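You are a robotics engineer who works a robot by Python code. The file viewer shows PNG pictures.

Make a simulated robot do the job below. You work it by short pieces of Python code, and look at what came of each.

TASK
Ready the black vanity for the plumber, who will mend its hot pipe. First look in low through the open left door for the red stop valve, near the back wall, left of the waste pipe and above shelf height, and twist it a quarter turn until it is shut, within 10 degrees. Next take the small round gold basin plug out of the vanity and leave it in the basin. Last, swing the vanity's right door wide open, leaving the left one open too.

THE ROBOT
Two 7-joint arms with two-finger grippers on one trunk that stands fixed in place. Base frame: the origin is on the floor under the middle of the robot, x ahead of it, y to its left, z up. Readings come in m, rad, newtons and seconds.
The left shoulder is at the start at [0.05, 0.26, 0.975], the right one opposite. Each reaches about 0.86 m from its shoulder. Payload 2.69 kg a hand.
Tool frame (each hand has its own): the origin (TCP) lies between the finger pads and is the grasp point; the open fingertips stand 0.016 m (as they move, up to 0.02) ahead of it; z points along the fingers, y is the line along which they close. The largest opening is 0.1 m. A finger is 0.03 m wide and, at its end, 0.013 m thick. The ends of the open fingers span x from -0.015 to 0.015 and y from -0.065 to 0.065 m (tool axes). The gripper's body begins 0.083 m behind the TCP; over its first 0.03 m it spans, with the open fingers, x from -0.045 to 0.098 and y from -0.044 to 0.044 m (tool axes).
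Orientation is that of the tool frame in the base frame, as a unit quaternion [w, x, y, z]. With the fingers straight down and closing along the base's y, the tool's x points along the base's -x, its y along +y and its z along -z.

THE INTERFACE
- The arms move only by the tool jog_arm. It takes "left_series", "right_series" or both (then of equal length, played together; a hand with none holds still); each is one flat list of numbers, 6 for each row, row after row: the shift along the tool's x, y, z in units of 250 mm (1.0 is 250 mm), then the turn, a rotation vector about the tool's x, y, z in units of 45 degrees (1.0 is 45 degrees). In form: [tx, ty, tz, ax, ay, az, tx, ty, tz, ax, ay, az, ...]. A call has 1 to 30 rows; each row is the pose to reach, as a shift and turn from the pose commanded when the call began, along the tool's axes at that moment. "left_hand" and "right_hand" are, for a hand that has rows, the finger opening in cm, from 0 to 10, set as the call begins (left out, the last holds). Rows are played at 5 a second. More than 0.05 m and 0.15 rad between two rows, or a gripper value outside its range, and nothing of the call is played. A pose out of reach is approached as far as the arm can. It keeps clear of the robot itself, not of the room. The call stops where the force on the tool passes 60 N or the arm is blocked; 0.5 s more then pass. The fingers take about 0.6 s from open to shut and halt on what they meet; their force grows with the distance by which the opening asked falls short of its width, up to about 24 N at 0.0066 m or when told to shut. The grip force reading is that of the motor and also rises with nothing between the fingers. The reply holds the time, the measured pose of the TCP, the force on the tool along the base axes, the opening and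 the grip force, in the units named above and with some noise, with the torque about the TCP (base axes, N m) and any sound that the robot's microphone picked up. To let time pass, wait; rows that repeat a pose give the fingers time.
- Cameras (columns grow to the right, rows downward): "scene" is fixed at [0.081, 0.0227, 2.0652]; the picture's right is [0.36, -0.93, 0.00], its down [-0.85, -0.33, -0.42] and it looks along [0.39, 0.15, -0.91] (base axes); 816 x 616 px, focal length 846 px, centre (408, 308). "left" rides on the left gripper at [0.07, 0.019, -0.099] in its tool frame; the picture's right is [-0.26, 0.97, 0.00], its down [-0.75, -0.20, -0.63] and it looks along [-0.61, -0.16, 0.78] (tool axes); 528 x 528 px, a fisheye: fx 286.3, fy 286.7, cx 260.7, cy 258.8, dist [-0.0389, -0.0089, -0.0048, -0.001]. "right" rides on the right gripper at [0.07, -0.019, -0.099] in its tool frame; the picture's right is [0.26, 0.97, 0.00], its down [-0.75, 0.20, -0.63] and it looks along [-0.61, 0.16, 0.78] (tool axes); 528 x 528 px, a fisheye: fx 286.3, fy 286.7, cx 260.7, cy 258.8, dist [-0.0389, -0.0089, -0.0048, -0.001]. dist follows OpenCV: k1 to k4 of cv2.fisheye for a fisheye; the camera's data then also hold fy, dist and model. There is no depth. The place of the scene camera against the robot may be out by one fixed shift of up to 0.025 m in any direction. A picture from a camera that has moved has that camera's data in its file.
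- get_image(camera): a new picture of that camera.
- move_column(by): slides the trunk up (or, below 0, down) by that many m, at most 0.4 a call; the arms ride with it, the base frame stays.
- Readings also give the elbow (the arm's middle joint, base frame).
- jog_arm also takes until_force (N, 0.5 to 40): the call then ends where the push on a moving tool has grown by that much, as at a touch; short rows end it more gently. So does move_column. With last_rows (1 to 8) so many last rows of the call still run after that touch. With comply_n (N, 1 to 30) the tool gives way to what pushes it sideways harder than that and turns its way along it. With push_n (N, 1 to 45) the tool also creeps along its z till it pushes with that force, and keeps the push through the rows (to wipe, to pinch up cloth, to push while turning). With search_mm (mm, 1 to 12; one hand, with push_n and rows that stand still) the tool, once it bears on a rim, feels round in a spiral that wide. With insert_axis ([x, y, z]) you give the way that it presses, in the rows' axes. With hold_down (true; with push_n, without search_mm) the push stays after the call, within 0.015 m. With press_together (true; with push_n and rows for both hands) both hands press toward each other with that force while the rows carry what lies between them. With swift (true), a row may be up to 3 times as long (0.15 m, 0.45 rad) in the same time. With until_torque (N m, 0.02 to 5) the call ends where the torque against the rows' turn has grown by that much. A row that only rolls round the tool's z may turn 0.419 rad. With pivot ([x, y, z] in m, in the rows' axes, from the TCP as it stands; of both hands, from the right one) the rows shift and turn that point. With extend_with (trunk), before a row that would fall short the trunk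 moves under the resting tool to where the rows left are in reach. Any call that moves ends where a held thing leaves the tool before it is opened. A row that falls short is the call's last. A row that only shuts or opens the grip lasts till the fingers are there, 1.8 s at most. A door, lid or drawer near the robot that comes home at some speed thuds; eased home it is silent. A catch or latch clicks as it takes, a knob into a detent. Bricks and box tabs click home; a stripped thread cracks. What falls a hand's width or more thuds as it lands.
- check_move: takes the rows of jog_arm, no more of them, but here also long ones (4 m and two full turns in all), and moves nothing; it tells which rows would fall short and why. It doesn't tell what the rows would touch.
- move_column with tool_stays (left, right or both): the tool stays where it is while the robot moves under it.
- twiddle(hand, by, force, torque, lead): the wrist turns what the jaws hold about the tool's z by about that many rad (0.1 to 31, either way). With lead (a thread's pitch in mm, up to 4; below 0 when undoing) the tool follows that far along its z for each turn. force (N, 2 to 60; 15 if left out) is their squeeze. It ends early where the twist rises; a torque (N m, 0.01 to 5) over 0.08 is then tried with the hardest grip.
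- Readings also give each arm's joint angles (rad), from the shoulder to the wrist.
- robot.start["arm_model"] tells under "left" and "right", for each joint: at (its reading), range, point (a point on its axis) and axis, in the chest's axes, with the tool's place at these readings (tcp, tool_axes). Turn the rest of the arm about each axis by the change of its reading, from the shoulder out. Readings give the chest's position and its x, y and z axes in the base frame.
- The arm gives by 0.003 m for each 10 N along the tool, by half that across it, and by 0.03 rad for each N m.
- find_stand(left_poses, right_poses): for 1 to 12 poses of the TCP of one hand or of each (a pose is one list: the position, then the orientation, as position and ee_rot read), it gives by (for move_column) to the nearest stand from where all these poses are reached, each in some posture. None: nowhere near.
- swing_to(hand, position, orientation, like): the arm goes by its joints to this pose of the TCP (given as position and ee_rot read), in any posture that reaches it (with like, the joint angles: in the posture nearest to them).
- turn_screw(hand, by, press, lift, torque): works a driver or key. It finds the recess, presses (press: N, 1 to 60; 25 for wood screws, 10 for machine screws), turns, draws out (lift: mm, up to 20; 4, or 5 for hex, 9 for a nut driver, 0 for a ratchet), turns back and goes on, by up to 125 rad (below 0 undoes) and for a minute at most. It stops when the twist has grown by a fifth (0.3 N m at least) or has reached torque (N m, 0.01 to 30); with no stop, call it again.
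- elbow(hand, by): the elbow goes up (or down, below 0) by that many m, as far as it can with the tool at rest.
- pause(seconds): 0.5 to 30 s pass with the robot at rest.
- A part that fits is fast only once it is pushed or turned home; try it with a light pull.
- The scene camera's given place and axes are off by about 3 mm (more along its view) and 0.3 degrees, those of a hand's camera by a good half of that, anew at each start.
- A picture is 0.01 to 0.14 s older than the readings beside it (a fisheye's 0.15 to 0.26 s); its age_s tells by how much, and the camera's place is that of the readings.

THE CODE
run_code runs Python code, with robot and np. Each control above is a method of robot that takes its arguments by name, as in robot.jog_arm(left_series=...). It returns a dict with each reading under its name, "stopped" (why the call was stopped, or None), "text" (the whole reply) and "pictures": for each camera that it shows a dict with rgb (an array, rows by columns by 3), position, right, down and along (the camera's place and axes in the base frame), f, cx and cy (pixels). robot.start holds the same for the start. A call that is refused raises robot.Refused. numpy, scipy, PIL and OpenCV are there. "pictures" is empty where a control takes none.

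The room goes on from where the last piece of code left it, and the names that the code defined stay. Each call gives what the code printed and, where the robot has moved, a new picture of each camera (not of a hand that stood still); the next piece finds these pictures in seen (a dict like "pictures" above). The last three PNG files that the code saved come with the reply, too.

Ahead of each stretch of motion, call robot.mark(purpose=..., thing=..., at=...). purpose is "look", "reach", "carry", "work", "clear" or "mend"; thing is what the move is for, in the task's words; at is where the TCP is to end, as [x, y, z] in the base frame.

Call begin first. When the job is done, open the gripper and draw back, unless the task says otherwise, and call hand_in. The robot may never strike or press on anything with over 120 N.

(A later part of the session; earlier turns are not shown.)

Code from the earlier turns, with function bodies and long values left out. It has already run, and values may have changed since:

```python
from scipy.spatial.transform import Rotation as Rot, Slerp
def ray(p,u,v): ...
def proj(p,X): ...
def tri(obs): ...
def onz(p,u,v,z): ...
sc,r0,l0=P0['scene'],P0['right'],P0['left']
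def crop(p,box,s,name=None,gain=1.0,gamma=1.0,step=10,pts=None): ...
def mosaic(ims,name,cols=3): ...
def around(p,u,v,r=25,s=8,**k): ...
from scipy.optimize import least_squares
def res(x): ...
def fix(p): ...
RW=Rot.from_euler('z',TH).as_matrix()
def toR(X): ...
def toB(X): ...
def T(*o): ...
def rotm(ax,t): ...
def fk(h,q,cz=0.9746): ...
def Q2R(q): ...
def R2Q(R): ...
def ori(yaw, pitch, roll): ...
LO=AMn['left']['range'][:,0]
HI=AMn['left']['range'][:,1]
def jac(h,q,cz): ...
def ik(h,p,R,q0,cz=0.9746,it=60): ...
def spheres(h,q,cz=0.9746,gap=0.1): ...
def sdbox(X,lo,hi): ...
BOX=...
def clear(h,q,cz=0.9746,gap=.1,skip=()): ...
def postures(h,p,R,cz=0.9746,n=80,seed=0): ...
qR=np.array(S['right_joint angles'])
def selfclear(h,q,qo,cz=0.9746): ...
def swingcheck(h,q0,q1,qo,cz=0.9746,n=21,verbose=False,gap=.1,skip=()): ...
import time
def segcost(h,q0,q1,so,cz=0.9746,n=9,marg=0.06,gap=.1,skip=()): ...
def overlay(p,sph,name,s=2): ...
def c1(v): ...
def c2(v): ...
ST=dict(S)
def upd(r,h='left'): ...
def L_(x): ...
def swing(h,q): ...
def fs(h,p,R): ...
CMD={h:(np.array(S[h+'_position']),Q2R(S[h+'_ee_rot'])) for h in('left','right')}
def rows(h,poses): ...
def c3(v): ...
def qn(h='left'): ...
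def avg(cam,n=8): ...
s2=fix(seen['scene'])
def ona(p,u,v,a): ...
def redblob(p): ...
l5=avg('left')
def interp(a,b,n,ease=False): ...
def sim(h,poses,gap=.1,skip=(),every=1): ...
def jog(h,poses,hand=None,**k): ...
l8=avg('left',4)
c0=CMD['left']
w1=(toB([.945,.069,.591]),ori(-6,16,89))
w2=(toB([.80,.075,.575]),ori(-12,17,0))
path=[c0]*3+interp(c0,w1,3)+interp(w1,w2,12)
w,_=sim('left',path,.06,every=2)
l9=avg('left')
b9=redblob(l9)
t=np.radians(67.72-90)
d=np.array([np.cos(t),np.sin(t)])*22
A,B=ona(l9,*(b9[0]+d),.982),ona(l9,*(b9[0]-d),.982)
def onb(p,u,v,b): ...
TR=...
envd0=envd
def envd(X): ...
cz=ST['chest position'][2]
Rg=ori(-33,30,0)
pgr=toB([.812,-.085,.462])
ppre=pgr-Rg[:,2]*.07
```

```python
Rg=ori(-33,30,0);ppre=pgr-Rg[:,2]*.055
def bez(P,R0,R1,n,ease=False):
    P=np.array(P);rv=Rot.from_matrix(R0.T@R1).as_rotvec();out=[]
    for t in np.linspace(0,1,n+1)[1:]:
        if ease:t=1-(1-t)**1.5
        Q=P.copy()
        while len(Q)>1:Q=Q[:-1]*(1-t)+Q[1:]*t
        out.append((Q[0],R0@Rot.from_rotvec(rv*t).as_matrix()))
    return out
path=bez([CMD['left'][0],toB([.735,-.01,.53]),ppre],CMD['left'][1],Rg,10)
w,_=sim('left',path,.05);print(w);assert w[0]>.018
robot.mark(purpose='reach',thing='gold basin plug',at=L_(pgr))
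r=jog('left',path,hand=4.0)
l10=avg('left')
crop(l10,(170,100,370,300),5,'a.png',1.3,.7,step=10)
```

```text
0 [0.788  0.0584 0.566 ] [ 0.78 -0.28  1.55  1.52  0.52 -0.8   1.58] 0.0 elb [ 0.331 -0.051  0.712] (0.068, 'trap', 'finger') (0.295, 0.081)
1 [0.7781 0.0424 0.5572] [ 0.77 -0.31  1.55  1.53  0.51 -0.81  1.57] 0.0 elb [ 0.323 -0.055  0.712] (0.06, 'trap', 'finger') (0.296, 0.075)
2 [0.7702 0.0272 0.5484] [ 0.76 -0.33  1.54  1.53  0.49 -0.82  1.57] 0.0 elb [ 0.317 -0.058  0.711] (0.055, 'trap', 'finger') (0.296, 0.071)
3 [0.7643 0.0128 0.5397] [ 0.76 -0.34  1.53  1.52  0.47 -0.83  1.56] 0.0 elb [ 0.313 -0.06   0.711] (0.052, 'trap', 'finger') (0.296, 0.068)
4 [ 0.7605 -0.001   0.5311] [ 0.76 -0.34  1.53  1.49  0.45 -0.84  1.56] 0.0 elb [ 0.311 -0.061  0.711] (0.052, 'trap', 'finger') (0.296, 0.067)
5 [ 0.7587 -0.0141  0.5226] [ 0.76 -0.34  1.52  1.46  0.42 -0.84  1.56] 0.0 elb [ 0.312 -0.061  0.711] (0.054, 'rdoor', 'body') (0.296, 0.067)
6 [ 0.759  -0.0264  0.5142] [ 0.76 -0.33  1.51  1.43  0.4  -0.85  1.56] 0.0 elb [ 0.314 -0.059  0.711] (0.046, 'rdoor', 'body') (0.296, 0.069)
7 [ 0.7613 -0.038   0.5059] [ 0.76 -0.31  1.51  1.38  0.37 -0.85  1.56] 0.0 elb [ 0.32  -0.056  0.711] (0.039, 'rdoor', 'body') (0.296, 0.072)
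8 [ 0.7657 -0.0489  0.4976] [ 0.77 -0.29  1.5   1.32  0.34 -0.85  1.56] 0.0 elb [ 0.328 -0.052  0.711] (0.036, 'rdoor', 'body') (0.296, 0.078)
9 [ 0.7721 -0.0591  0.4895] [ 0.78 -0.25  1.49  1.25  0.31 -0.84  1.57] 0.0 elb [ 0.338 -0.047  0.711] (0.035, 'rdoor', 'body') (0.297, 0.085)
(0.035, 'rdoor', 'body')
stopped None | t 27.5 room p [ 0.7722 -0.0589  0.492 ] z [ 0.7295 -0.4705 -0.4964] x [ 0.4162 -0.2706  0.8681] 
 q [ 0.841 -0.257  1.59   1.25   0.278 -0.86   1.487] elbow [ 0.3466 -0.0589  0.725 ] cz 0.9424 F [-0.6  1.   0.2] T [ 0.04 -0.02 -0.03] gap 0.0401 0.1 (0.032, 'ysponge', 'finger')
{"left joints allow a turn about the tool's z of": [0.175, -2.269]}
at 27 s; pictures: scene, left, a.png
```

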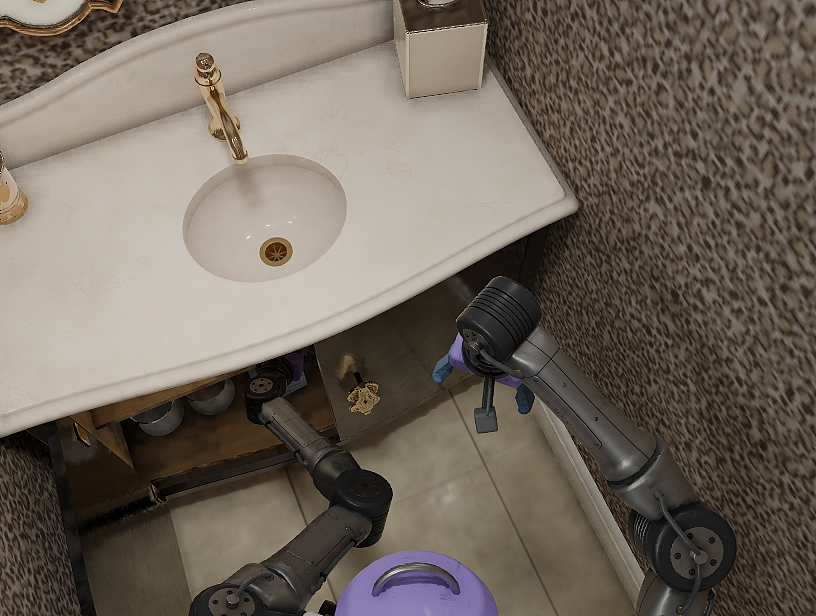

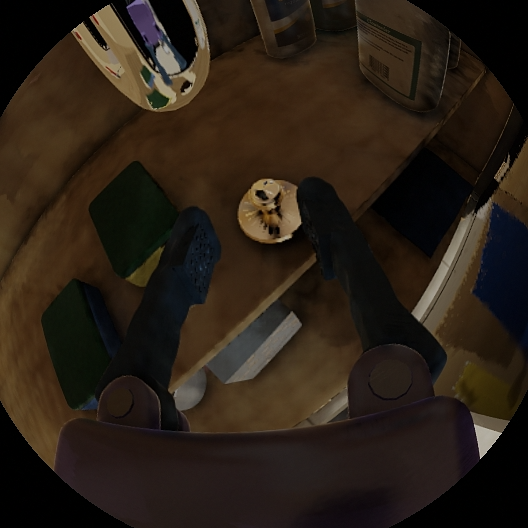

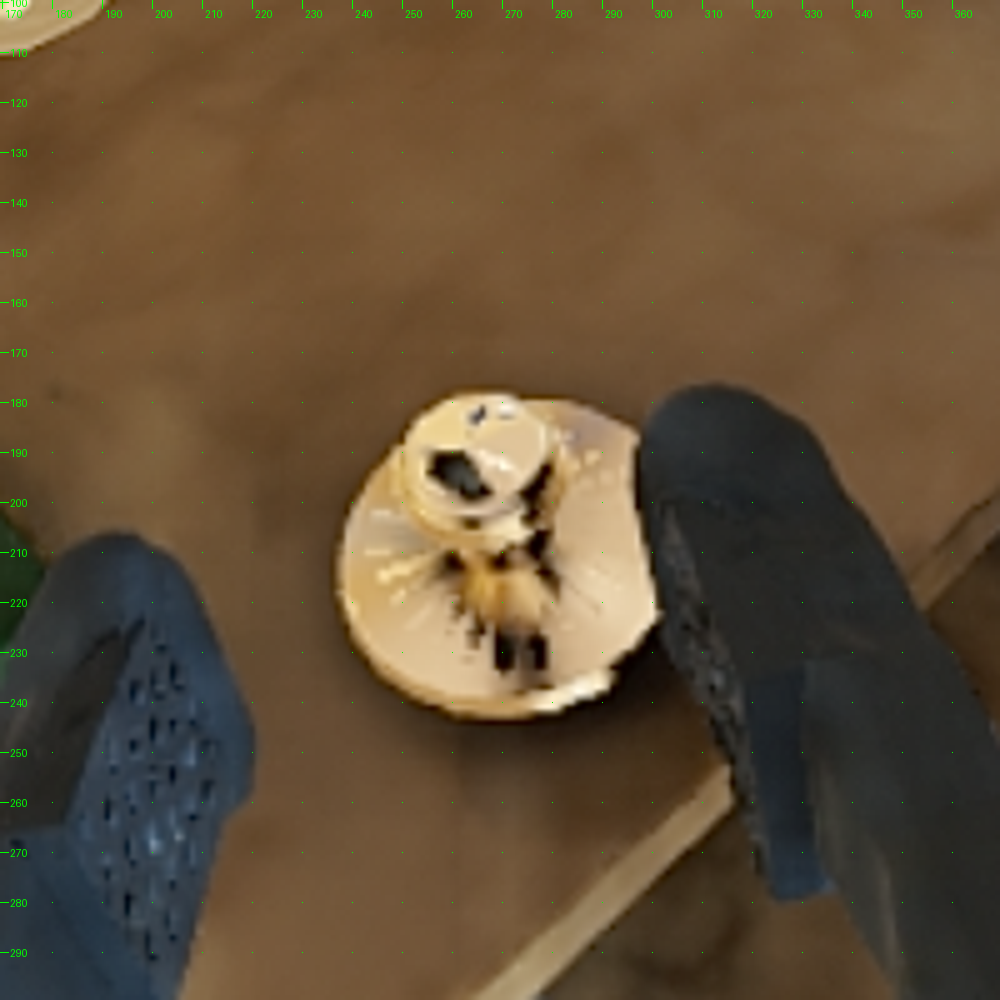

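```python
D_,e=T((l5,476,365),(l9,442.5,260),(l10,270,211));print('disc',D_,e,66/286.3*np.linalg.norm(toB(D_)-l10['position']))
K_,e=T((l5,484.5,358.5),(l9,448.5,247.5),(l10,265,193.5));print('knob',K_,e,32/286.3*np.linalg.norm(toB(K_)-l10['position']))
p,R=np.array(ST['left_position']),Q2R(ST['left_ee_rot']);print('tool frame',R.T@(toB(K_)-p),R.T@(toB(D_)-p))
print(T((l9,442.5,260),(l10,270,211)),T((l9,448.5,247.5),(l10,265,193.5)))
print(R.T@(onz(l10,265,193.5,K_[2])-p))
```

```text
disc [ 0.8139 -0.0863  0.4366] [0.0015, 0.0009, 0.0009] 0.04428200369208486
knob [ 0.8145 -0.0876  0.4561] [0.002, 0.0011, 0.001] 0.019704826818690832
tool frame [-0.0058  0.0012  0.0622] [-0.0233  0.0005  0.0708]
(array([ 0.8134, -0.0864,  0.4382]), [0.0004, 0.0004]) (array([ 0.8141, -0.088 ,  0.4575]), [0.0002, 0.0002])
[-0.0052  0.0016  0.0631]
at 27 s; pictures: none, as the robot has not moved
```

```python
def sync(h='left'):CMD[h]=(np.array(ST[h+'_position']),Q2R(ST[h+'_ee_rot']))
sync();p,R=CMD['left'];pgr=p+R@[-0.0015,0.002,0.0565];print(toR(pgr))
path=interp(CMD['left'],(pgr,R),6,True)
w,_=sim('left',path,.04,skip=('shelf',),every=5);assert w[0]>.008
robot.mark(purpose='reach',thing='gold basin plug',at=L_(pgr))
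r=jog('left',path)
l11=avg('left',2)
assert np.linalg.norm(ST['left_wrist_force'])<6
r=jog('left',[CMD['left']],hand=0)
l12=avg('left',2)
mosaic([crop(l,(170,140,370,340),4,None,1.3,.7,step=20) for l in(l11,l12)],'a.png',2)
```

```text
[ 0.8117 -0.0867  0.4626]
0 [ 0.7827 -0.0663  0.4842] [ 0.84 -0.22  1.59  1.17  0.28 -0.81  1.47] 0.0 elb [ 0.355 -0.049  0.725] (0.033, 'ysponge', 'finger') (0.281, 0.102)
5 [ 0.8117 -0.0867  0.4626] [ 0.85 -0.1   1.58  0.89  0.32 -0.66  1.42] 0.0 elb [ 0.386 -0.023  0.725] (0.015, 'ysponge', 'finger') (0.292, 0.126)
stopped None | t 28.9 room p [ 0.8114 -0.0878  0.4627] z [ 0.7286 -0.4719 -0.4965] x [ 0.4168 -0.2698  0.868 ] 
 q [ 0.85  -0.098  1.576  0.881  0.323 -0.656  1.424] elbow [ 0.3894 -0.0205  0.7233] cz 0.9424 F [ 0.   0.8 -0.7] T [ 0.02  0.01 -0.02] gap 0.0401 0.1 (-0.011, 'ysponge', 'finger')
{"left joints allow a turn about the tool's z of": [6.283, -2.269]}
stopped None | t 30.1 room p [ 0.8129 -0.0874  0.4627] z [ 0.7286 -0.4719 -0.4965] x [ 0.4168 -0.2698  0.868 ] 
 q [ 0.852 -0.098  1.576  0.883  0.321 -0.654  1.424] elbow [ 0.3894 -0.0205  0.7233] cz 0.9424 F [ 1.  -0.5  2.1] T [ 0.05 -0.01  0.01] gap 0.0133 24.3 (-0.01, 'ysponge', 'finger')
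{'left_mean force': [0.18, 0.0, 0.33], 'right_mean force': [-0.2, -0.11, 0.01], "left joints allow a turn about the tool's z of": [6.283, -2.269]}
at 30 s; pictures: scene, left, a.png
```

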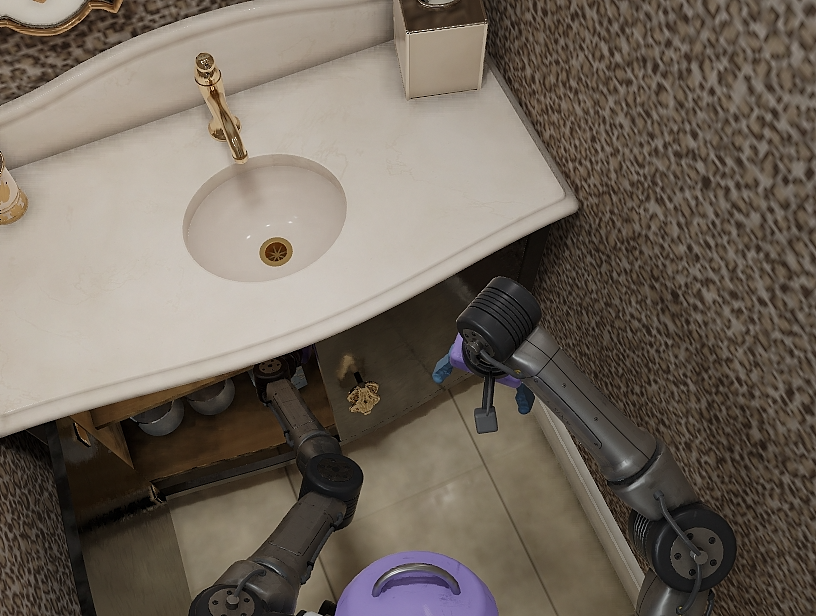

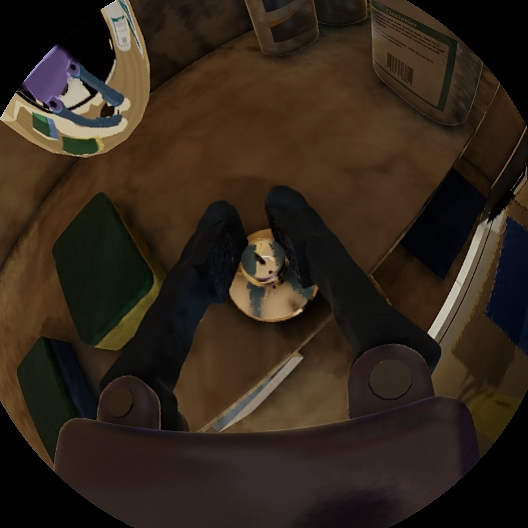

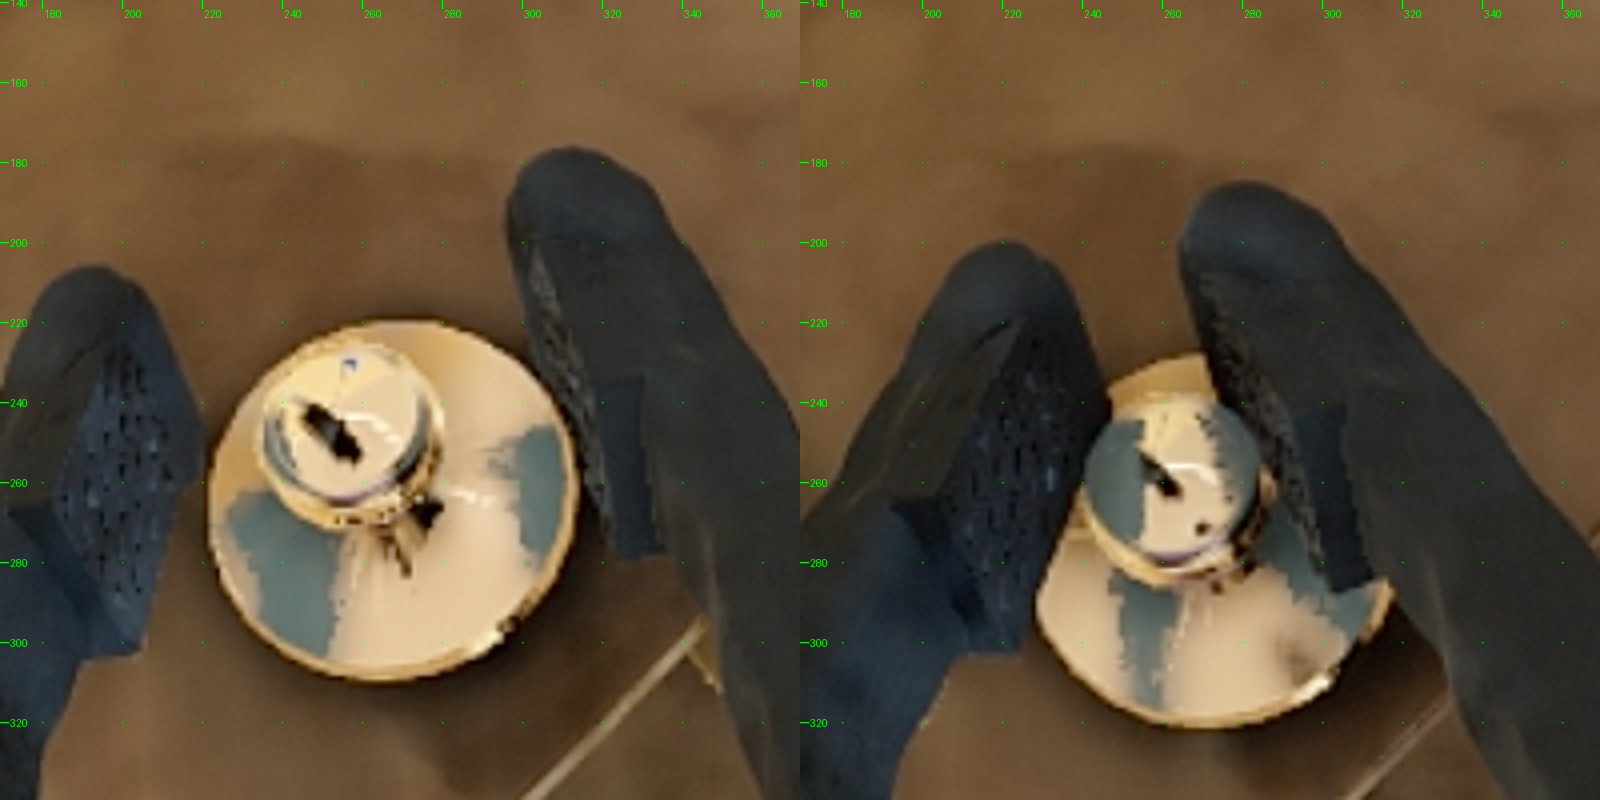

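```python
p,R=np.array(ST['left_position']),Q2R(ST['left_ee_rot'])
K2,e=T((l9,448.5,247.5),(l10,265,193.5),(l11,256.5,248.5));print(K2,e,R.T@(toB(K2)-p),47.5/286.3*np.linalg.norm(toB(K2)-l11['position']))
D2,e=T((l9,442.5,260),(l10,270,211),(l11,267.5,264.5));print(D2,e,R.T@(toB(D2)-p),93/286.3*np.linalg.norm(toB(D2)-l11['position']))
def toolray(l,u,v):
    o,d=ray(l,u,v);return R.T@(o-p),R.T@d
for nm,a,b in(('upper tip',(199,222),(301,201)),('upper rear',(183,266),(324,279)),('lower rear',(203,302),(316,290))):
    (o,d1),(_,d2)=toolray(l11,*a),toolray(l11,*b)
    Mi=np.array([1,-1,1]);A=np.c_[d1,-d2*Mi];s=np.linalg.lstsq(A,o*Mi-o,rcond=None)[0];print(nm,o+d1*s[0],o+d2*s[1])
for uv in((199,222),(183,266),(203,302),(220,255),(190,206)):
    o,d=toolray(l11,*uv);print(uv,[o+d*(y-o[1])/d[1] for y in(-.02,-.022)])
o,d=toolray(l12,264,262);print('knob now',o+d*np.linalg.norm(toB(K2)-l11['position']))
crop(l12,(190,180,340,330),7,'a.png',3,.6,step=10)
crop(l12,(0,0,160,170),6,'b.png',1.2,.7,step=0)
```

```text
[ 0.8128 -0.0861  0.4604] [0.0003, 0.0012, 0.001] [-0.0024 -0.001   0.0004] 0.02065634939347919
[ 0.8128 -0.0857  0.4393] [0.0003, 0.0006, 0.0003] [-0.0208 -0.0013  0.0107] 0.0466811203301825
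upper tip [ 0.0173 -0.0211 -0.0003] [ 0.0162  0.0211 -0.0009]
upper rear [ 0.0221 -0.0181 -0.0345] [ 0.0138  0.0222 -0.0429]
lower rear [ 0.0038 -0.0193 -0.0328] [ 0.0018  0.0196 -0.0349]
(199, 222) [array([ 0.0187, -0.02  , -0.0029]), array([ 0.0161, -0.022 ,  0.002 ])]
(183, 266) [array([ 0.0197, -0.02  , -0.0313]), array([ 0.0172, -0.022 , -0.0278])]
(203, 302) [array([ 0.0027, -0.02  , -0.0316]), array([-0.0007, -0.022 , -0.0282])]
(220, 255) [array([-0.0042, -0.02  ,  0.0038]), array([-0.008 , -0.022 ,  0.0091])]
(190, 206) [array([ 0.0274, -0.02  , -0.0047]), array([ 0.0253, -0.022 ,  0.0001])]
knob now [-0.0076 -0.0002 -0.003 ]
at 30 s; pictures: a.png, b.png
```

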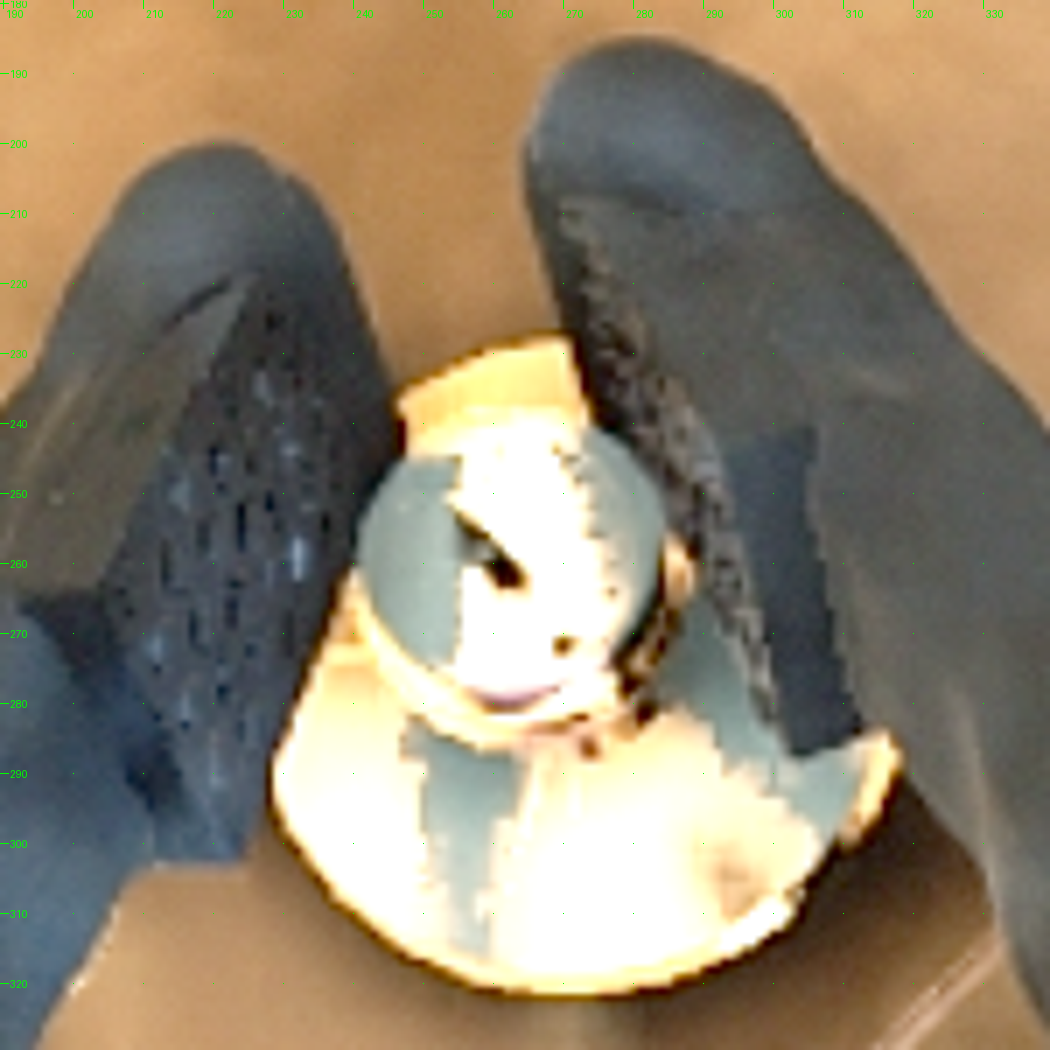

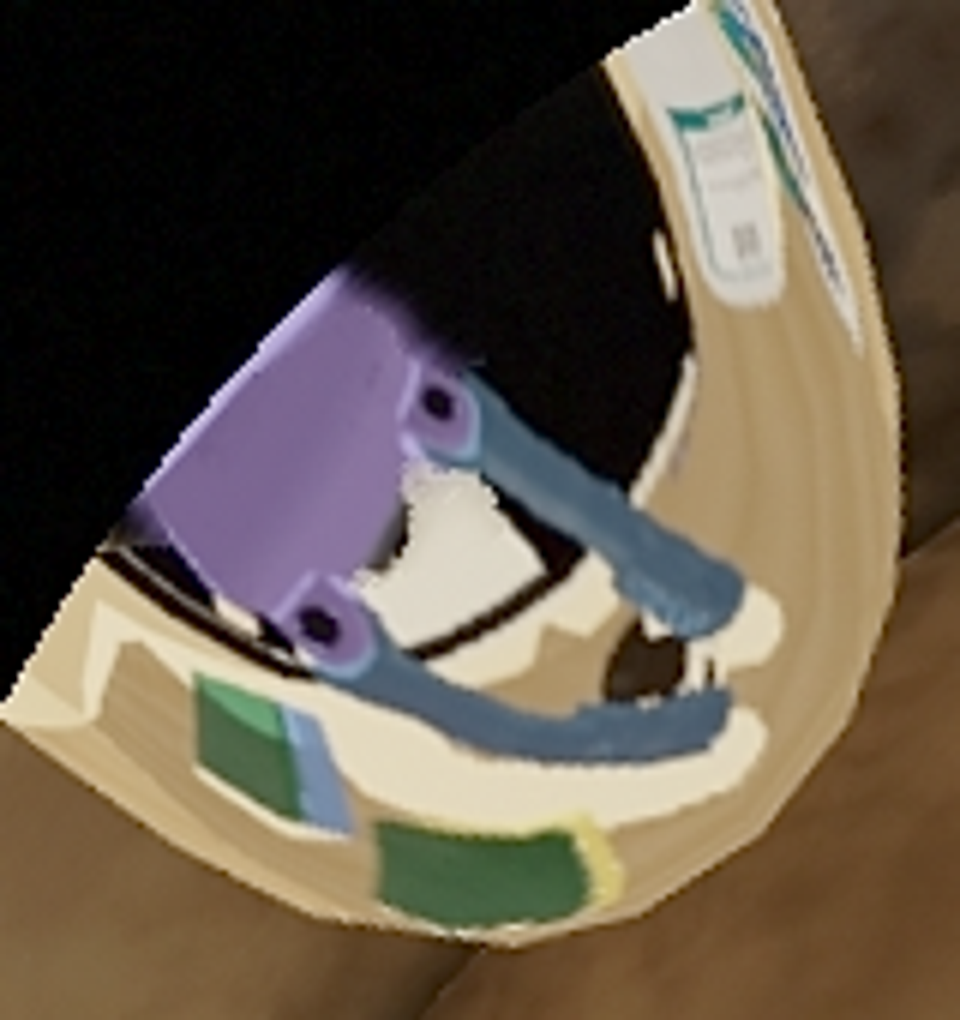

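```python
DR,e=T((s2,275.5,251.5),(l0,414,161));print('drain',DR,e)
for uv in((183,228),(347,207),(262,154),(255,281),(205,182),(325,255),(318,163),(205,270)):print(toR(onz(s2,*uv,.868)))
for uv in((457,107),(507,170),(424,264)):print('l0',toR(onz(l0,*uv,.868)))
print('faucet tip',T((s2,241,160),(r0,451,378)),'base',T((s2,224,128),(r0,444,351),(l0,498,249)),onb(s2,241,160,-.07),onb(s2,205,60,-.07))
robot.mark(purpose='carry',thing='gold basin plug',at=L_(toB(DR+[0,0,.04])))
p0,R0=CMD['left']
path=bez([p0,p0+toB([-.002,.002,.018]),p0+toB([-.015,.014,.026])],R0,R0,4)
w,_=sim('left',path,.02,skip=('shelf',));assert w[0]>.012
r=jog('left',path)
l13=avg('left',2)
mosaic([crop(l,(170,140,370,340),4,None,1.3,.7,step=20) for l in(l12,l13)],'a.png',2)
```

```text
drain [ 0.8152 -0.0749  0.7469] [0.0014, 0.0014]
[0.8447 0.0549 0.868 ]
[ 0.7829 -0.2066  0.868 ]
[ 0.9351 -0.1085  0.868 ]
[ 0.709  -0.0248  0.868 ]
[ 0.9168 -0.003   0.868 ]
[ 0.7118 -0.1431  0.868 ]
[ 0.8825 -0.1909  0.868 ]
[0.7572 0.0431 0.868 ]
l0 [0.7314 0.0207 0.868 ]
l0 [0.884  0.0388 0.868 ]
l0 [ 0.8824 -0.185   0.868 ]
faucet tip (array([ 0.8473, -0.0845,  1.0021]), [0.0187, 0.0187]) base (array([ 1.0021, -0.0626,  0.8784]), [0.0012, 0.0005, 0.0016]) [ 0.9009 -0.07    0.9171] [ 1.0469 -0.07    0.9987]
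0 [ 0.81   -0.0851  0.471 ] [ 0.86 -0.12  1.58  0.94  0.3  -0.68  1.45] 0.0 elb [ 0.382 -0.03   0.727] (0.017, 'trap', 'body') (0.287, 0.123)
1 [ 0.807  -0.0822  0.4781] [ 0.86 -0.15  1.58  1.    0.28 -0.71  1.47] 0.0 elb [ 0.377 -0.035  0.728] (0.02, 'trap', 'body') (0.283, 0.12)
2 [ 0.8025 -0.0781  0.484 ] [ 0.86 -0.17  1.58  1.05  0.27 -0.75  1.48] 0.0 elb [ 0.372 -0.041  0.729] (0.024, 'trap', 'body') (0.28, 0.116)
3 [ 0.7967 -0.0727  0.4886] [ 0.86 -0.19  1.58  1.11  0.26 -0.78  1.49] 0.0 elb [ 0.366 -0.045  0.729] (0.031, 'trap', 'body') (0.278, 0.111)
stopped None | t 31.3 room p [ 0.7957 -0.0734  0.4905] z [ 0.7281 -0.475  -0.4942] x [ 0.4146 -0.2689  0.8693] 
 q [ 0.86  -0.195  1.576  1.114  0.264 -0.782  1.492] elbow [ 0.3651 -0.0465  0.7253] cz 0.9424 F [ 0.2  0.8 -0.8] T [-0.    0.01  0.02] gap 0.0133 23.7 (0.016, 'ysponge', 'finger')
{"left joints allow a turn about the tool's z of": [6.283, -2.269]}
at 31 s; pictures: scene, left, a.png
```

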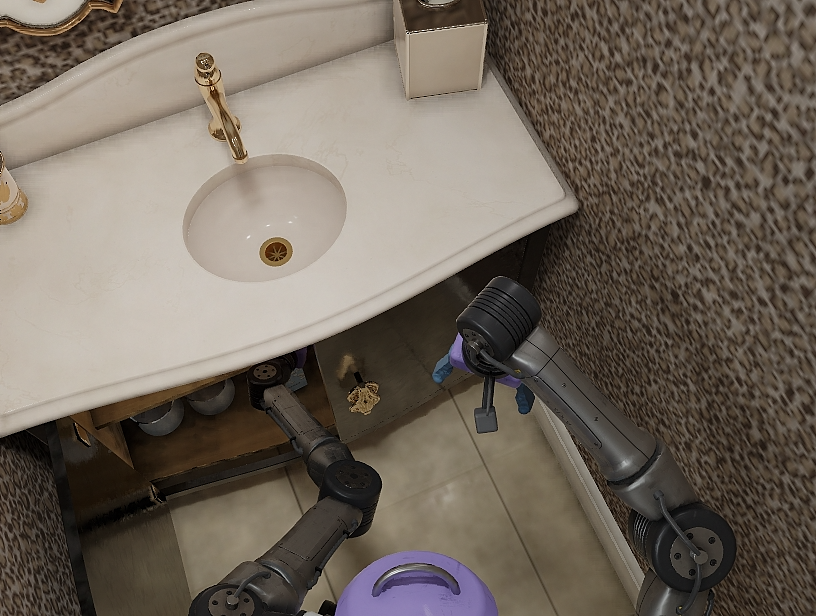

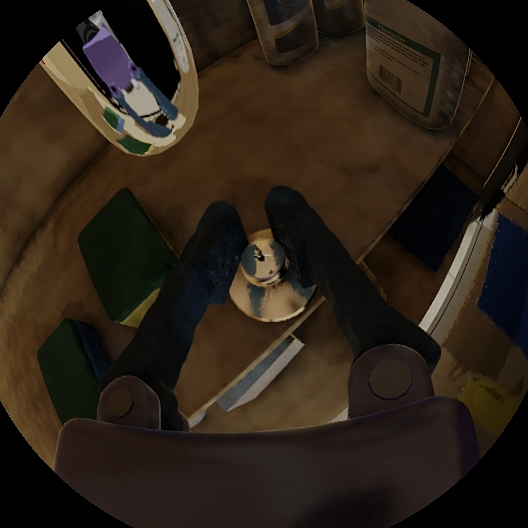

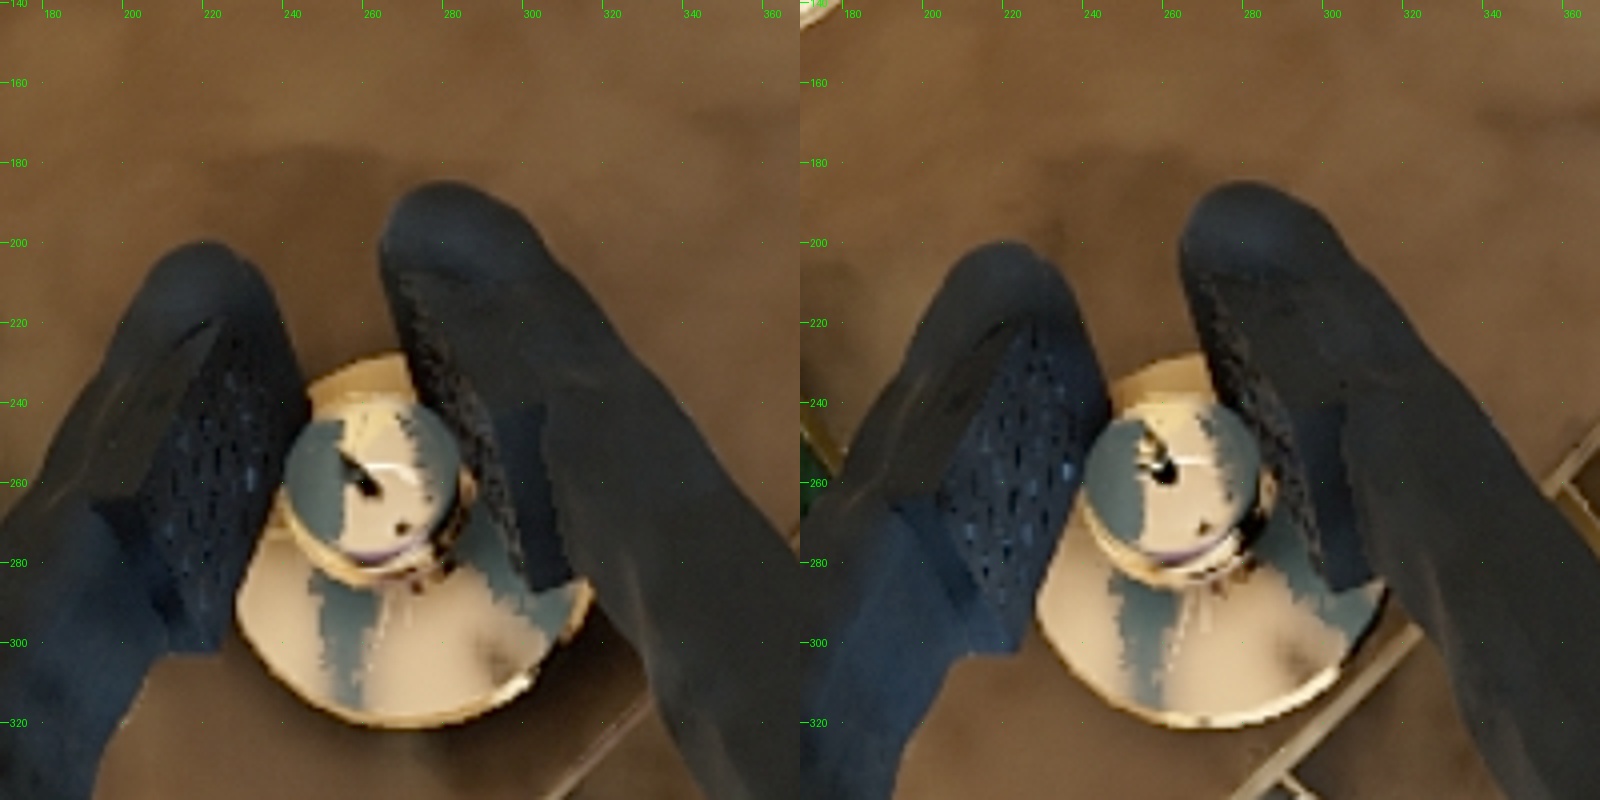

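```python
from scipy.interpolate import CubicSpline,PchipInterpolator
BOX['faucet']=([.875,-.10,.90],[1.07,-.045,1.06])
envd1=envd
def envd(X):
    D=envd1(X);Y=toR(X)
    rr=np.hypot((Y[:,0]-.817)/.119,(Y[:,1]+.075)/.133)
    inside=(rr<1)&(Y[:,2]>.74)
    dz=Y[:,2]-.868
    dd=np.where(dz>0,np.hypot((1-rr)*.122,dz),(1-np.sqrt(rr**2+(dz/.121)**2))*.12)
    D['counter']=np.where(inside,dd,D['counter']);D['basin']=np.where(inside,1,D['basin']);return D
def ypr(R):
    R0=np.array([[0,0,1],[0,-1,0],[1,0,0]],float);e=Rot.from_matrix(RW.T@R@R0.T).as_euler('ZYX',degrees=True);return e
def spline(W,step=.035,rstep=.11,h='left'):
    W=np.array([[*toR(CMD[h][0]),*ypr(CMD[h][1])]]+W,float)
    d=np.r_[0,np.cumsum(np.linalg.norm(np.diff(W[:,:3],axis=0),axis=1)+.002*np.linalg.norm(np.diff(W[:,3:],axis=0),axis=1))]
    f=PchipInterpolator(d,W);s=np.linspace(0,d[-1],300);V=f(s);Rs=Rot.from_matrix([ori(*v[3:]) for v in V])
    c=np.r_[0,np.cumsum(np.maximum(np.linalg.norm(np.diff(V[:,:3],axis=0),axis=1)/step,(Rs[:-1].inv()*Rs[1:]).magnitude()/rstep))]
    n=int(np.ceil(c[-1]))+1;w=np.ones(n);w[0]=w[-1]=.5;tt=np.cumsum(w)/w.sum()*c[-1]
    return [(toB(v[:3]),ori(*v[3:])) for v in f(np.interp(tt,c,s))]
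print(ypr(CMD['left'][1]))
W=[[.70,.02,.52,-36,36,0],[.56,.09,.56,-50,60,0],[.49,.10,.70,-70,84,0],[.50,.09,.88,-70,86,0],[.60,.04,.955,-62,76,0],[.72,-.02,.945,-55,66,0],[.785,-.05,.875,-50,62,0]]
path=spline(W);print(len(path))
w,_=sim('left',path,.02);print(w)
print(robot.check_move(left_series=rows('left',path[:30] if len(path)<=30 else path[1::2]))['text'])
```

```text
[-32.8187  29.7605   0.1042]
32
0 [ 0.7856 -0.0601  0.4924] [ 0.85 -0.22  1.58  1.19  0.26 -0.84  1.5 ] 0.0 elb [ 0.357 -0.05   0.727] (0.039, 'trap', 'finger') (0.28, 0.104)
1 [ 0.7628 -0.0352  0.5   ] [ 0.83 -0.27  1.59  1.35  0.24 -0.95  1.53] 0.0 elb [ 0.342 -0.056  0.723] (0.05, 'rdoor', 'body') (0.282, 0.092)
2 [ 0.7389 -0.0115  0.5078] [ 0.81 -0.3   1.59  1.48  0.22 -1.07  1.55] 0.0 elb [ 0.329 -0.06   0.72 ] (0.066, 'rdoor', 'body') (0.285, 0.083)
3 [0.7134 0.0103 0.5159] [ 0.79 -0.33  1.6   1.61  0.2  -1.18  1.56] 0.0 elb [ 0.318 -0.063  0.717] (0.074, 'bsponge', 'finger') (0.29, 0.074)
4 [0.6858 0.0293 0.524 ] [ 0.77 -0.36  1.6   1.73  0.17 -1.29  1.58] 0.0 elb [ 0.307 -0.065  0.714] (0.087, 'rdoor', 'finger') (0.294, 0.065)
5 [0.6568 0.0468 0.5306] [ 0.74 -0.38  1.59  1.84  0.12 -1.41  1.59] 0.0 elb [ 0.297 -0.065  0.711] (0.097, 'rdoor', 'finger') (0.3, 0.058)
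6 [0.6269 0.0631 0.5369] [ 0.71 -0.4   1.57  1.94  0.05 -1.52  1.59] 0.0 elb [ 0.289 -0.063  0.707] (0.103, 'ldoor', 'wrist') (0.306, 0.05)
7 [0.5982 0.0769 0.544 ] [ 0.59 -0.4   1.45  2.03  0.03 -1.64  1.66] 0.0 elb [ 0.267 -0.045  0.685] (0.093, 'ldoor', 'wrist') (0.328, 0.021)
8 [0.5733 0.0865 0.5528] [ 0.53 -0.4   1.37  2.1  -0.02 -1.74  1.68] 0.0 elb [ 0.256 -0.035  0.676] (0.09, 'ldoor', 'wrist') (0.336, 0.006)
9 [0.5529 0.0913 0.5654] [ 0.5  -0.4   1.3   2.16 -0.11 -1.84  1.67] 0.0 elb [ 0.251 -0.03   0.672] (0.081, 'counter', 'wrist') (0.339, -0.0)
10 [0.5365 0.0939 0.582 ] [ 0.48 -0.39  1.23  2.22 -0.2  -1.95  1.64] 0.0 elb [ 0.25  -0.027  0.669] (0.069, 'counter', 'wrist') (0.341, -0.003)
11 [0.5221 0.096  0.6017] [ 0.59 -0.4   1.25  2.25 -0.4  -2.01  1.47] 0.0066 elb [ 0.268 -0.047  0.687] (0.057, 'counter', 'wrist') (0.326, 0.023)
12 [0.5088 0.0978 0.6253] [ 0.81 -0.4   1.36  2.27 -0.7  -2.01  1.19] 0.019 elb [ 0.305 -0.081  0.731] (0.046, 'counter', 'wrist') (0.274, 0.074)
13 [0.4969 0.0992 0.6558] [ 0.94 -0.4   1.35  2.31 -0.95 -2.01  1.01] 0.0257 elb [ 0.324 -0.098  0.761] (0.045, 'counter', 'wrist') (0.235, 0.099)
14 [0.4904 0.1    0.6897] [ 1.04 -0.4   1.3   2.35 -1.15 -2.01  0.89] 0.028 elb [ 0.336 -0.11   0.789] (0.044, 'counter', 'body') (0.203, 0.116)
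15 [0.4902 0.0997 0.7242] [ 1.14 -0.4   1.26  2.36 -1.3  -2.01  0.84] 0.0253 elb [ 0.347 -0.12   0.819] (0.041, 'counter', 'body') (0.169, 0.131)
16 [0.4912 0.0987 0.7587] [ 1.24 -0.4   1.21  2.36 -1.45 -2.01  0.8 ] 0.0225 elb [ 0.355 -0.128  0.85 ] (0.041, 'counter', 'body') (0.138, 0.142)
17 [0.4926 0.0972 0.7932] [ 1.34 -0.4   1.16  2.34 -1.58 -2.01  0.78] 0.0204 elb [ 0.36  -0.134  0.88 ] (0.046, 'counter', 'body') (0.107, 0.15)
18 [0.4947 0.0951 0.8276] [ 1.44 -0.4   1.11  2.31 -1.7  -2.01  0.78] 0.0191 elb [ 0.363 -0.137  0.91 ] (0.048, 'counter', 'finger') (0.079, 0.154)
19 [0.4976 0.0922 0.8619] [ 1.54 -0.4   1.08  2.25 -1.81 -2.01  0.79] 0.0189 elb [ 0.364 -0.138  0.941] (0.057, 'counter', 'finger') (0.053, 0.156)
20 [0.5053 0.0866 0.8947] [ 1.64 -0.4   1.07  2.18 -1.88 -2.01  0.84] 0.0194 elb [ 0.363 -0.137  0.973] (0.051, 'counter', 'finger') (0.031, 0.154)
21 [0.5261 0.076  0.92  ] [ 1.73 -0.4   1.11  2.08 -1.88 -2.01  0.96] 0.0161 elb [ 0.361 -0.134  1.001] (0.047, 'counter', 'finger') (0.019, 0.15)
22 [0.552  0.0634 0.9391] [ 1.8  -0.4   1.16  1.98 -1.84 -2.01  1.1 ] 0.0089 elb [ 0.357 -0.131  1.021] (0.053, 'counter', 'finger') (0.017, 0.146)
23 [0.5808 0.0495 0.9519] [ 1.84 -0.4   1.19  1.9  -1.77 -2.01  1.24] 0.0 elb [ 0.357 -0.128  1.032] (0.064, 'counter', 'finger') (0.018, 0.144)
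24 [0.6114 0.0343 0.9549] [ 1.84 -0.36  1.22  1.81 -1.67 -1.99  1.37] 0.0 elb [ 0.368 -0.122  1.034] (0.067, 'counter', 'finger') (0.019, 0.148)
25 [0.6422 0.0187 0.9537] [ 1.85 -0.32  1.26  1.72 -1.58 -1.96  1.48] 0.0 elb [ 0.378 -0.116  1.035] (0.066, 'rail', 'finger') (0.021, 0.153)
26 [0.673  0.0031 0.9513] [ 1.84 -0.29  1.29  1.63 -1.49 -1.92  1.58] 0.0 elb [ 0.388 -0.11   1.035] (0.064, 'rail', 'finger') (0.025, 0.158)
27 [ 0.7038 -0.0121  0.9476] [ 1.84 -0.25  1.33  1.53 -1.42 -1.86  1.68] 0.0 elb [ 0.399 -0.102  1.034] (0.06, 'counter', 'finger') (0.031, 0.164)
28 [ 0.7338 -0.0265  0.9394] [ 1.83 -0.21  1.36  1.44 -1.35 -1.79  1.78] 0.0 elb [ 0.41  -0.095  1.03 ] (0.056, 'counter', 'finger') (0.039, 0.171)
29 [ 0.7573 -0.0375  0.9169] [ 1.79 -0.19  1.4   1.38 -1.29 -1.72  1.84] 0.0 elb [ 0.419 -0.092  1.018] (0.05, 'counter', 'finger') (0.044, 0.177)
30 [ 0.7763 -0.0462  0.8894] [ 1.75 -0.17  1.43  1.34 -1.24 -1.64  1.87] 0.0 elb [ 0.426 -0.09   1.004] (0.054, 'counter', 'finger') (0.05, 0.183)
31 [ 0.785 -0.05   0.875] [ 1.73 -0.16  1.45  1.32 -1.22 -1.61  1.89] 0.0 elb [ 0.429 -0.089  0.996] (0.053, 'counter', 'finger') (0.054, 0.185)
(0.039, 'trap', 'finger')
every row is in reach
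at 31 s; pictures: scene
```

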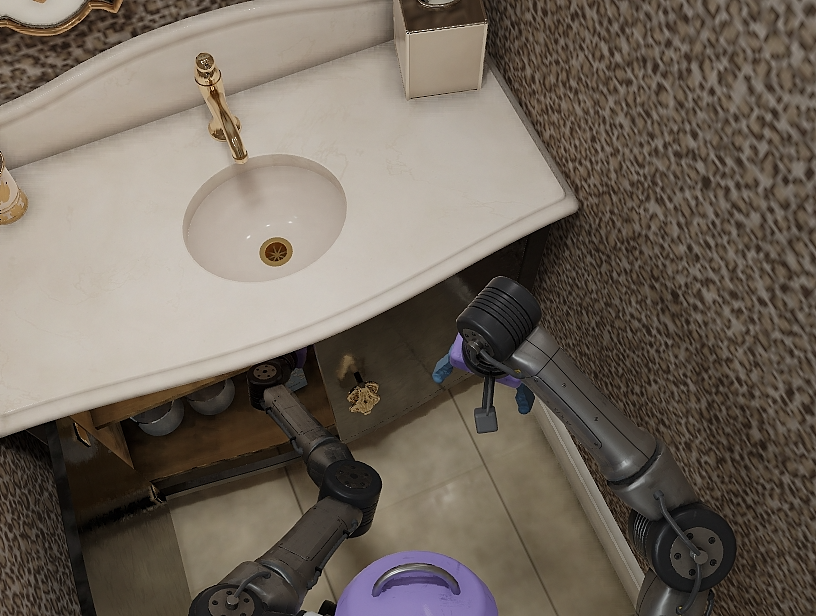

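```python
cz=ST['chest position'][2];DZ=0.27
for pos,o_ in (([.52,-.02,.66],(-55,32,0)),([.52,.02,.64],(-45,32,0)),([.52,.05,.64],(-35,35,0))):
  print(pos,o_)
  for q in postures('left',toB(pos),ori(*o_),cz,n=150):
    if np.abs(q-qn()).max()<1.9:
        print(np.round(q,2),toR(fk('left',q,cz)[2][3]),swingcheck('left',qn(),q,qR,cz,gap=.02),min(clear('left',q,cz+d,.02) for d in np.linspace(0,DZ,8)))
print('basin')
for q in postures('left',toB([.815,-.075,.79]),ori(-45,60,0),cz+DZ,n=150):
    if np.abs(q-qn()).max()<1.9:print(np.round(q,2),toR(fk('left',q,cz+DZ)[2][3]),clear('left',q,cz+DZ,.02),selfclear('left',q,qR,cz+DZ))
```

```text
[0.52, -0.02, 0.66] (-55, 32, 0)
[-0.51  0.39  0.33  2.4   0.66 -0.94  3.  ] [0.2089 0.3421 0.6691] (-0.061, 0.081, np.float64(0.265), np.float64(0.0)) (-0.054, 'ldoor', 'elbow')
[-0.06 -0.39  0.75  2.4   0.6  -1.52  2.22] [0.1341 0.0753 0.6319] (0.032, -0.058, np.float64(0.086), np.float64(0.001)) (0.036, 'counter', 'finger')
[ 1.62 -0.4   2.39  2.4  -0.29 -1.82  0.67] [ 0.3609 -0.1401  0.9428] (0.012, 0.052, np.float64(0.077), 0) (0.036, 'counter', 'finger')
[ 1.81 -0.17  2.57  2.4  -0.45 -1.71  0.38] [ 0.4184 -0.0967  1.0027] (0.008, 0.044, np.float64(0.126), 0) (0.036, 'counter', 'finger')
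[0.52, 0.02, 0.64] (-45, 32, 0)
[-0.6   0.23  0.39  2.42  0.55 -0.87  3.  ] [0.1493 0.3301 0.6688] (-0.014, 0.062, np.float64(0.24), np.float64(0.006)) (-0.005, 'ldoor', 'fore')
[-0.49 -0.01  0.49  2.42  0.62 -1.02  2.72] [0.1166 0.2568 0.6429] (0.012, 0.036, np.float64(0.188), np.float64(0.007)) (0.039, 'counter', 'finger')
[-0.21 -0.39  0.75  2.42  0.62 -1.31  2.3 ] [0.0988 0.1086 0.6361] (0.028, -0.058, np.float64(0.107), np.float64(0.008)) (0.039, 'counter', 'finger')
[ 1.49 -0.39  2.4   2.42 -0.08 -1.84  0.78] [ 0.3621 -0.1367  0.9016] (0.019, 0.087, np.float64(0.074), 0) (0.039, 'counter', 'finger')
[ 1.65 -0.19  2.55  2.42 -0.24 -1.8   0.51] [ 0.4186 -0.1034  0.9527] (0.016, 0.063, np.float64(0.116), 0) (0.039, 'counter', 'finger')
[0.52, 0.05, 0.64] (-35, 35, 0)
[-0.51 -0.06  0.51  2.48  0.45 -1.05  2.88] [0.1    0.2496 0.6465] (0.007, 0.029, np.float64(0.18), np.float64(0.011)) (0.043, 'counter', 'finger')
[-0.29 -0.38  0.71  2.48  0.49 -1.23  2.49] [0.0851 0.1263 0.6393] (0.019, -0.055, np.float64(0.117), np.float64(0.011)) (0.043, 'counter', 'finger')
[ 1.49 -0.4   2.42  2.48 -0.01 -1.74  0.88] [ 0.3601 -0.138   0.904 ] (0.018, 0.085, np.float64(0.081), 0) (0.043, 'counter', 'finger')
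[ 1.65 -0.2   2.56  2.48 -0.13 -1.72  0.63] [ 0.4142 -0.1069  0.9517] (0.014, 0.06, np.float64(0.12), 0) (0.043, 'counter', 'finger')
basin
[ 0.67  0.28  0.39  0.89  0.24 -1.15  2.58] [0.4343 0.0854 0.9763] (0.013, 'trap', 'finger') (0.344, 0.184)
[ 0.81  0.09  0.89  0.89 -0.17 -1.16  2.31] [0.424  0.0198 0.9964] (0.013, 'trap', 'finger') (0.312, 0.161)
[ 0.95  0.01  1.21  0.89 -0.43 -1.11  2.14] [ 0.4273 -0.0136  1.0254] (0.013, 'trap', 'finger') (0.271, 0.165)
[ 1.08 -0.02  1.51  0.89 -0.67 -1.04  2.  ] [ 0.4368 -0.034   1.0591] (0.013, 'trap', 'finger') (0.233, 0.177)
[ 1.21 -0.01  1.78  0.89 -0.87 -0.95  1.89] [ 0.4493 -0.042   1.0912] (0.013, 'trap', 'finger') (0.204, 0.191)
[ 1.34  0.04  2.07  0.89 -1.09 -0.83  1.79] [ 0.4664 -0.0393  1.1263] (0.013, 'trap', 'finger') (0.183, 0.207)
[ 1.51  0.2   2.57  0.89 -1.53 -0.59  1.69] [ 0.4994 -0.0068  1.1765] (0.013, 'trap', 'finger') (0.185, 0.237)
at 31 s; pictures: none, as the robot has not moved
```

```python
TR=TR[TR[:,2]<.705]
def nullv(h,q,cz):
    J=jac(h,q,cz)[3];return np.linalg.svd(J)[2][-1]
def qres(q,cz,so,plug=True,marg=.045,gap=.02,skip=()):
    s=spheres('left',q,cz,gap);p,R,_,_=fk('left',q,cz)
    if plug:s=np.r_[s,[[*(p+R@[-.028,0,.01]),.025,5]]]
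    d=np.min([v for k,v in envd(s[:,:3]).items() if k not in skip],axis=0)-s[:,3]
    do=(np.linalg.norm(s[:,None,:3]-so[None,:,:3],axis=2)-s[:,None,3]-so[None,:,3]).min()
    s2=s[s[:,4]>=1];tt=(sdbox(s2[:,:3],[-.12,-.14,0],[.14,.14,cz+.35])-s2[:,3]).min()
    return np.r_[60*np.maximum(marg-d,0),60*max(.05-do,0),60*max(.06-tt,0),8*np.maximum(LO+.1-q,0)+8*np.maximum(q-HI+.12,0),.15*(R@[.866,0,-.5]-[0,0,1])]
def optpath(q0,Q,cz,goal,so,nullw=6,**kw):
    N=len(Q)
    def f(x):
        Q=np.r_[[q0],x.reshape(N,7)];out=[]
        for i in range(N):
            dq=Q[i+1]-Q[i];m=(Q[i+1]+Q[i])/2;n=nullv('left',m,cz)
            out.append(np.r_[qres(Q[i+1],cz,so,**kw),dq*.7,nullw*n*(n@dq),4*(fk('left',Q[i+1],cz)[0]-fk('left',Q[i],cz)[0]),(dq-(Q[i]-Q[i-1]) if i else dq*0)])
        return np.r_[np.concatenate(out),goal(Q[-1])]
    r=f(np.ravel(Q));ng=len(goal(Q[-1]));m=(len(r)-ng)//N;sp=np.zeros((len(r),7*N),bool)
    for i in range(N):sp[i*m:(i+1)*m,max(i-2,0)*7:(i+1)*7]=True
    sp[-ng:,-7:]=True
    o=least_squares(f,np.ravel(Q),jac_sparsity=sp,max_nfev=70,diff_step=1e-4);return o.x.reshape(N,7),o.cost
so=spheres('right',qR,cz)
q=qn();Q=[]
for p,R in path:q,e=ik('left',p,R,q,cz);Q.append(q)
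Q=np.array(Q)[1::2]
def goal(q):
    p,R,_,_=fk('left',q,cz);return np.r_[60*(p+R[:,2]*.1-toB([.82,-.08,.79])),10*(R[2,2]+np.sin(np.radians(62)))]
t0=time.time();Qo,c=optpath(qn(),Q,cz,goal,so);print(c,time.time()-t0)
def show(Qo,cz,gap=.02,skip=()):
    for q in Qo:
        p,R,pts,_=fk('left',q,cz);print(toR(p).round(3),ypr(R).round(0),q.round(2),toR(pts[3]).round(3),clear('left',q,cz,gap,skip),selfclear('left',q,qR,cz))
show(Qo,cz)
```

```text
1.2594467409618786 16.097599983215332
[ 0.782 -0.01   0.521] [-25.  34.  12.] [ 0.86 -0.26  1.55  1.4   0.11 -0.88  1.51] [ 0.348 -0.06   0.732] (0.044, 'trap', 'finger') (0.272, 0.1)
[0.752 0.056 0.544] [-18.  40.  22.] [ 0.85 -0.3   1.55  1.63 -0.04 -1.    1.52] [ 0.337 -0.067  0.732] (0.075, 'bsponge', 'finger') (0.271, 0.093)
[0.714 0.121 0.562] [-10.  47.  31.] [ 0.84 -0.3   1.55  1.83 -0.19 -1.14  1.51] [ 0.335 -0.066  0.73 ] (0.057, 'rail', 'wrist') (0.273, 0.091)
[0.663 0.177 0.581] [-0. 54. 41.] [ 0.83 -0.3   1.55  2.01 -0.35 -1.29  1.48] [ 0.333 -0.065  0.727] (0.045, 'counter', 'wrist') (0.277, 0.088)
[0.606 0.215 0.607] [13. 62. 55.] [ 0.83 -0.31  1.52  2.17 -0.54 -1.45  1.43] [ 0.333 -0.065  0.727] (0.045, 'counter', 'wrist') (0.277, 0.088)
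[0.567 0.218 0.646] [28. 70. 74.] [ 0.86 -0.31  1.41  2.27 -0.8  -1.62  1.33] [ 0.338 -0.071  0.736] (0.045, 'counter', 'wrist') (0.265, 0.096)
[0.528 0.217 0.684] [ 58.  74. 108.] [ 0.89 -0.31  1.27  2.34 -1.09 -1.76  1.2 ] [ 0.342 -0.076  0.744] (0.045, 'counter', 'body') (0.255, 0.101)
[0.5   0.208 0.737] [ 77.  73. 130.] [ 0.95 -0.31  1.11  2.4  -1.36 -1.86  1.07] [ 0.351 -0.085  0.762] (0.044, 'counter', 'body') (0.234, 0.114)
[0.515 0.186 0.814] [ 55.  71. 108.] [ 1.11 -0.29  0.92  2.4  -1.53 -1.91  1.04] [ 0.374 -0.101  0.809] (0.044, 'counter', 'body') (0.182, 0.142)
[0.531 0.183 0.88 ] [38. 64. 85.] [ 1.25 -0.24  0.79  2.39 -1.58 -1.91  1.09] [ 0.397 -0.105  0.855] (0.045, 'counter', 'finger') (0.138, 0.163)
[0.567 0.173 0.936] [24. 59. 71.] [ 1.39 -0.21  0.75  2.28 -1.52 -1.91  1.16] [ 0.413 -0.104  0.899] (0.052, 'counter', 'finger') (0.101, 0.177)
[0.623 0.143 0.956] [ 9. 58. 61.] [ 1.48 -0.19  0.82  2.11 -1.39 -1.91  1.25] [ 0.419 -0.102  0.925] (0.06, 'counter', 'finger') (0.083, 0.182)
[0.675 0.097 0.96 ] [-8. 58. 50.] [ 1.54 -0.19  0.91  1.92 -1.25 -1.91  1.34] [ 0.422 -0.101  0.946] (0.066, 'counter', 'finger') (0.069, 0.183)
[0.719 0.043 0.961] [-22.  58.  43.] [ 1.59 -0.19  0.99  1.73 -1.14 -1.88  1.42] [ 0.422 -0.1    0.959] (0.068, 'counter', 'finger') (0.062, 0.184)
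[ 0.757 -0.013  0.953] [-29.  58.  44.] [ 1.59 -0.18  1.03  1.53 -1.06 -1.8   1.47] [ 0.424 -0.099  0.96 ] (0.068, 'counter', 'finger') (0.062, 0.184)
[ 0.784 -0.056  0.88 ] [-34.  63.  44.] [ 1.51 -0.16  1.1   1.35 -1.01 -1.72  1.5 ] [ 0.43  -0.094  0.932] (0.045, 'counter', 'finger') (0.085, 0.188)
at 31 s; pictures: none, as the robot has not moved
```

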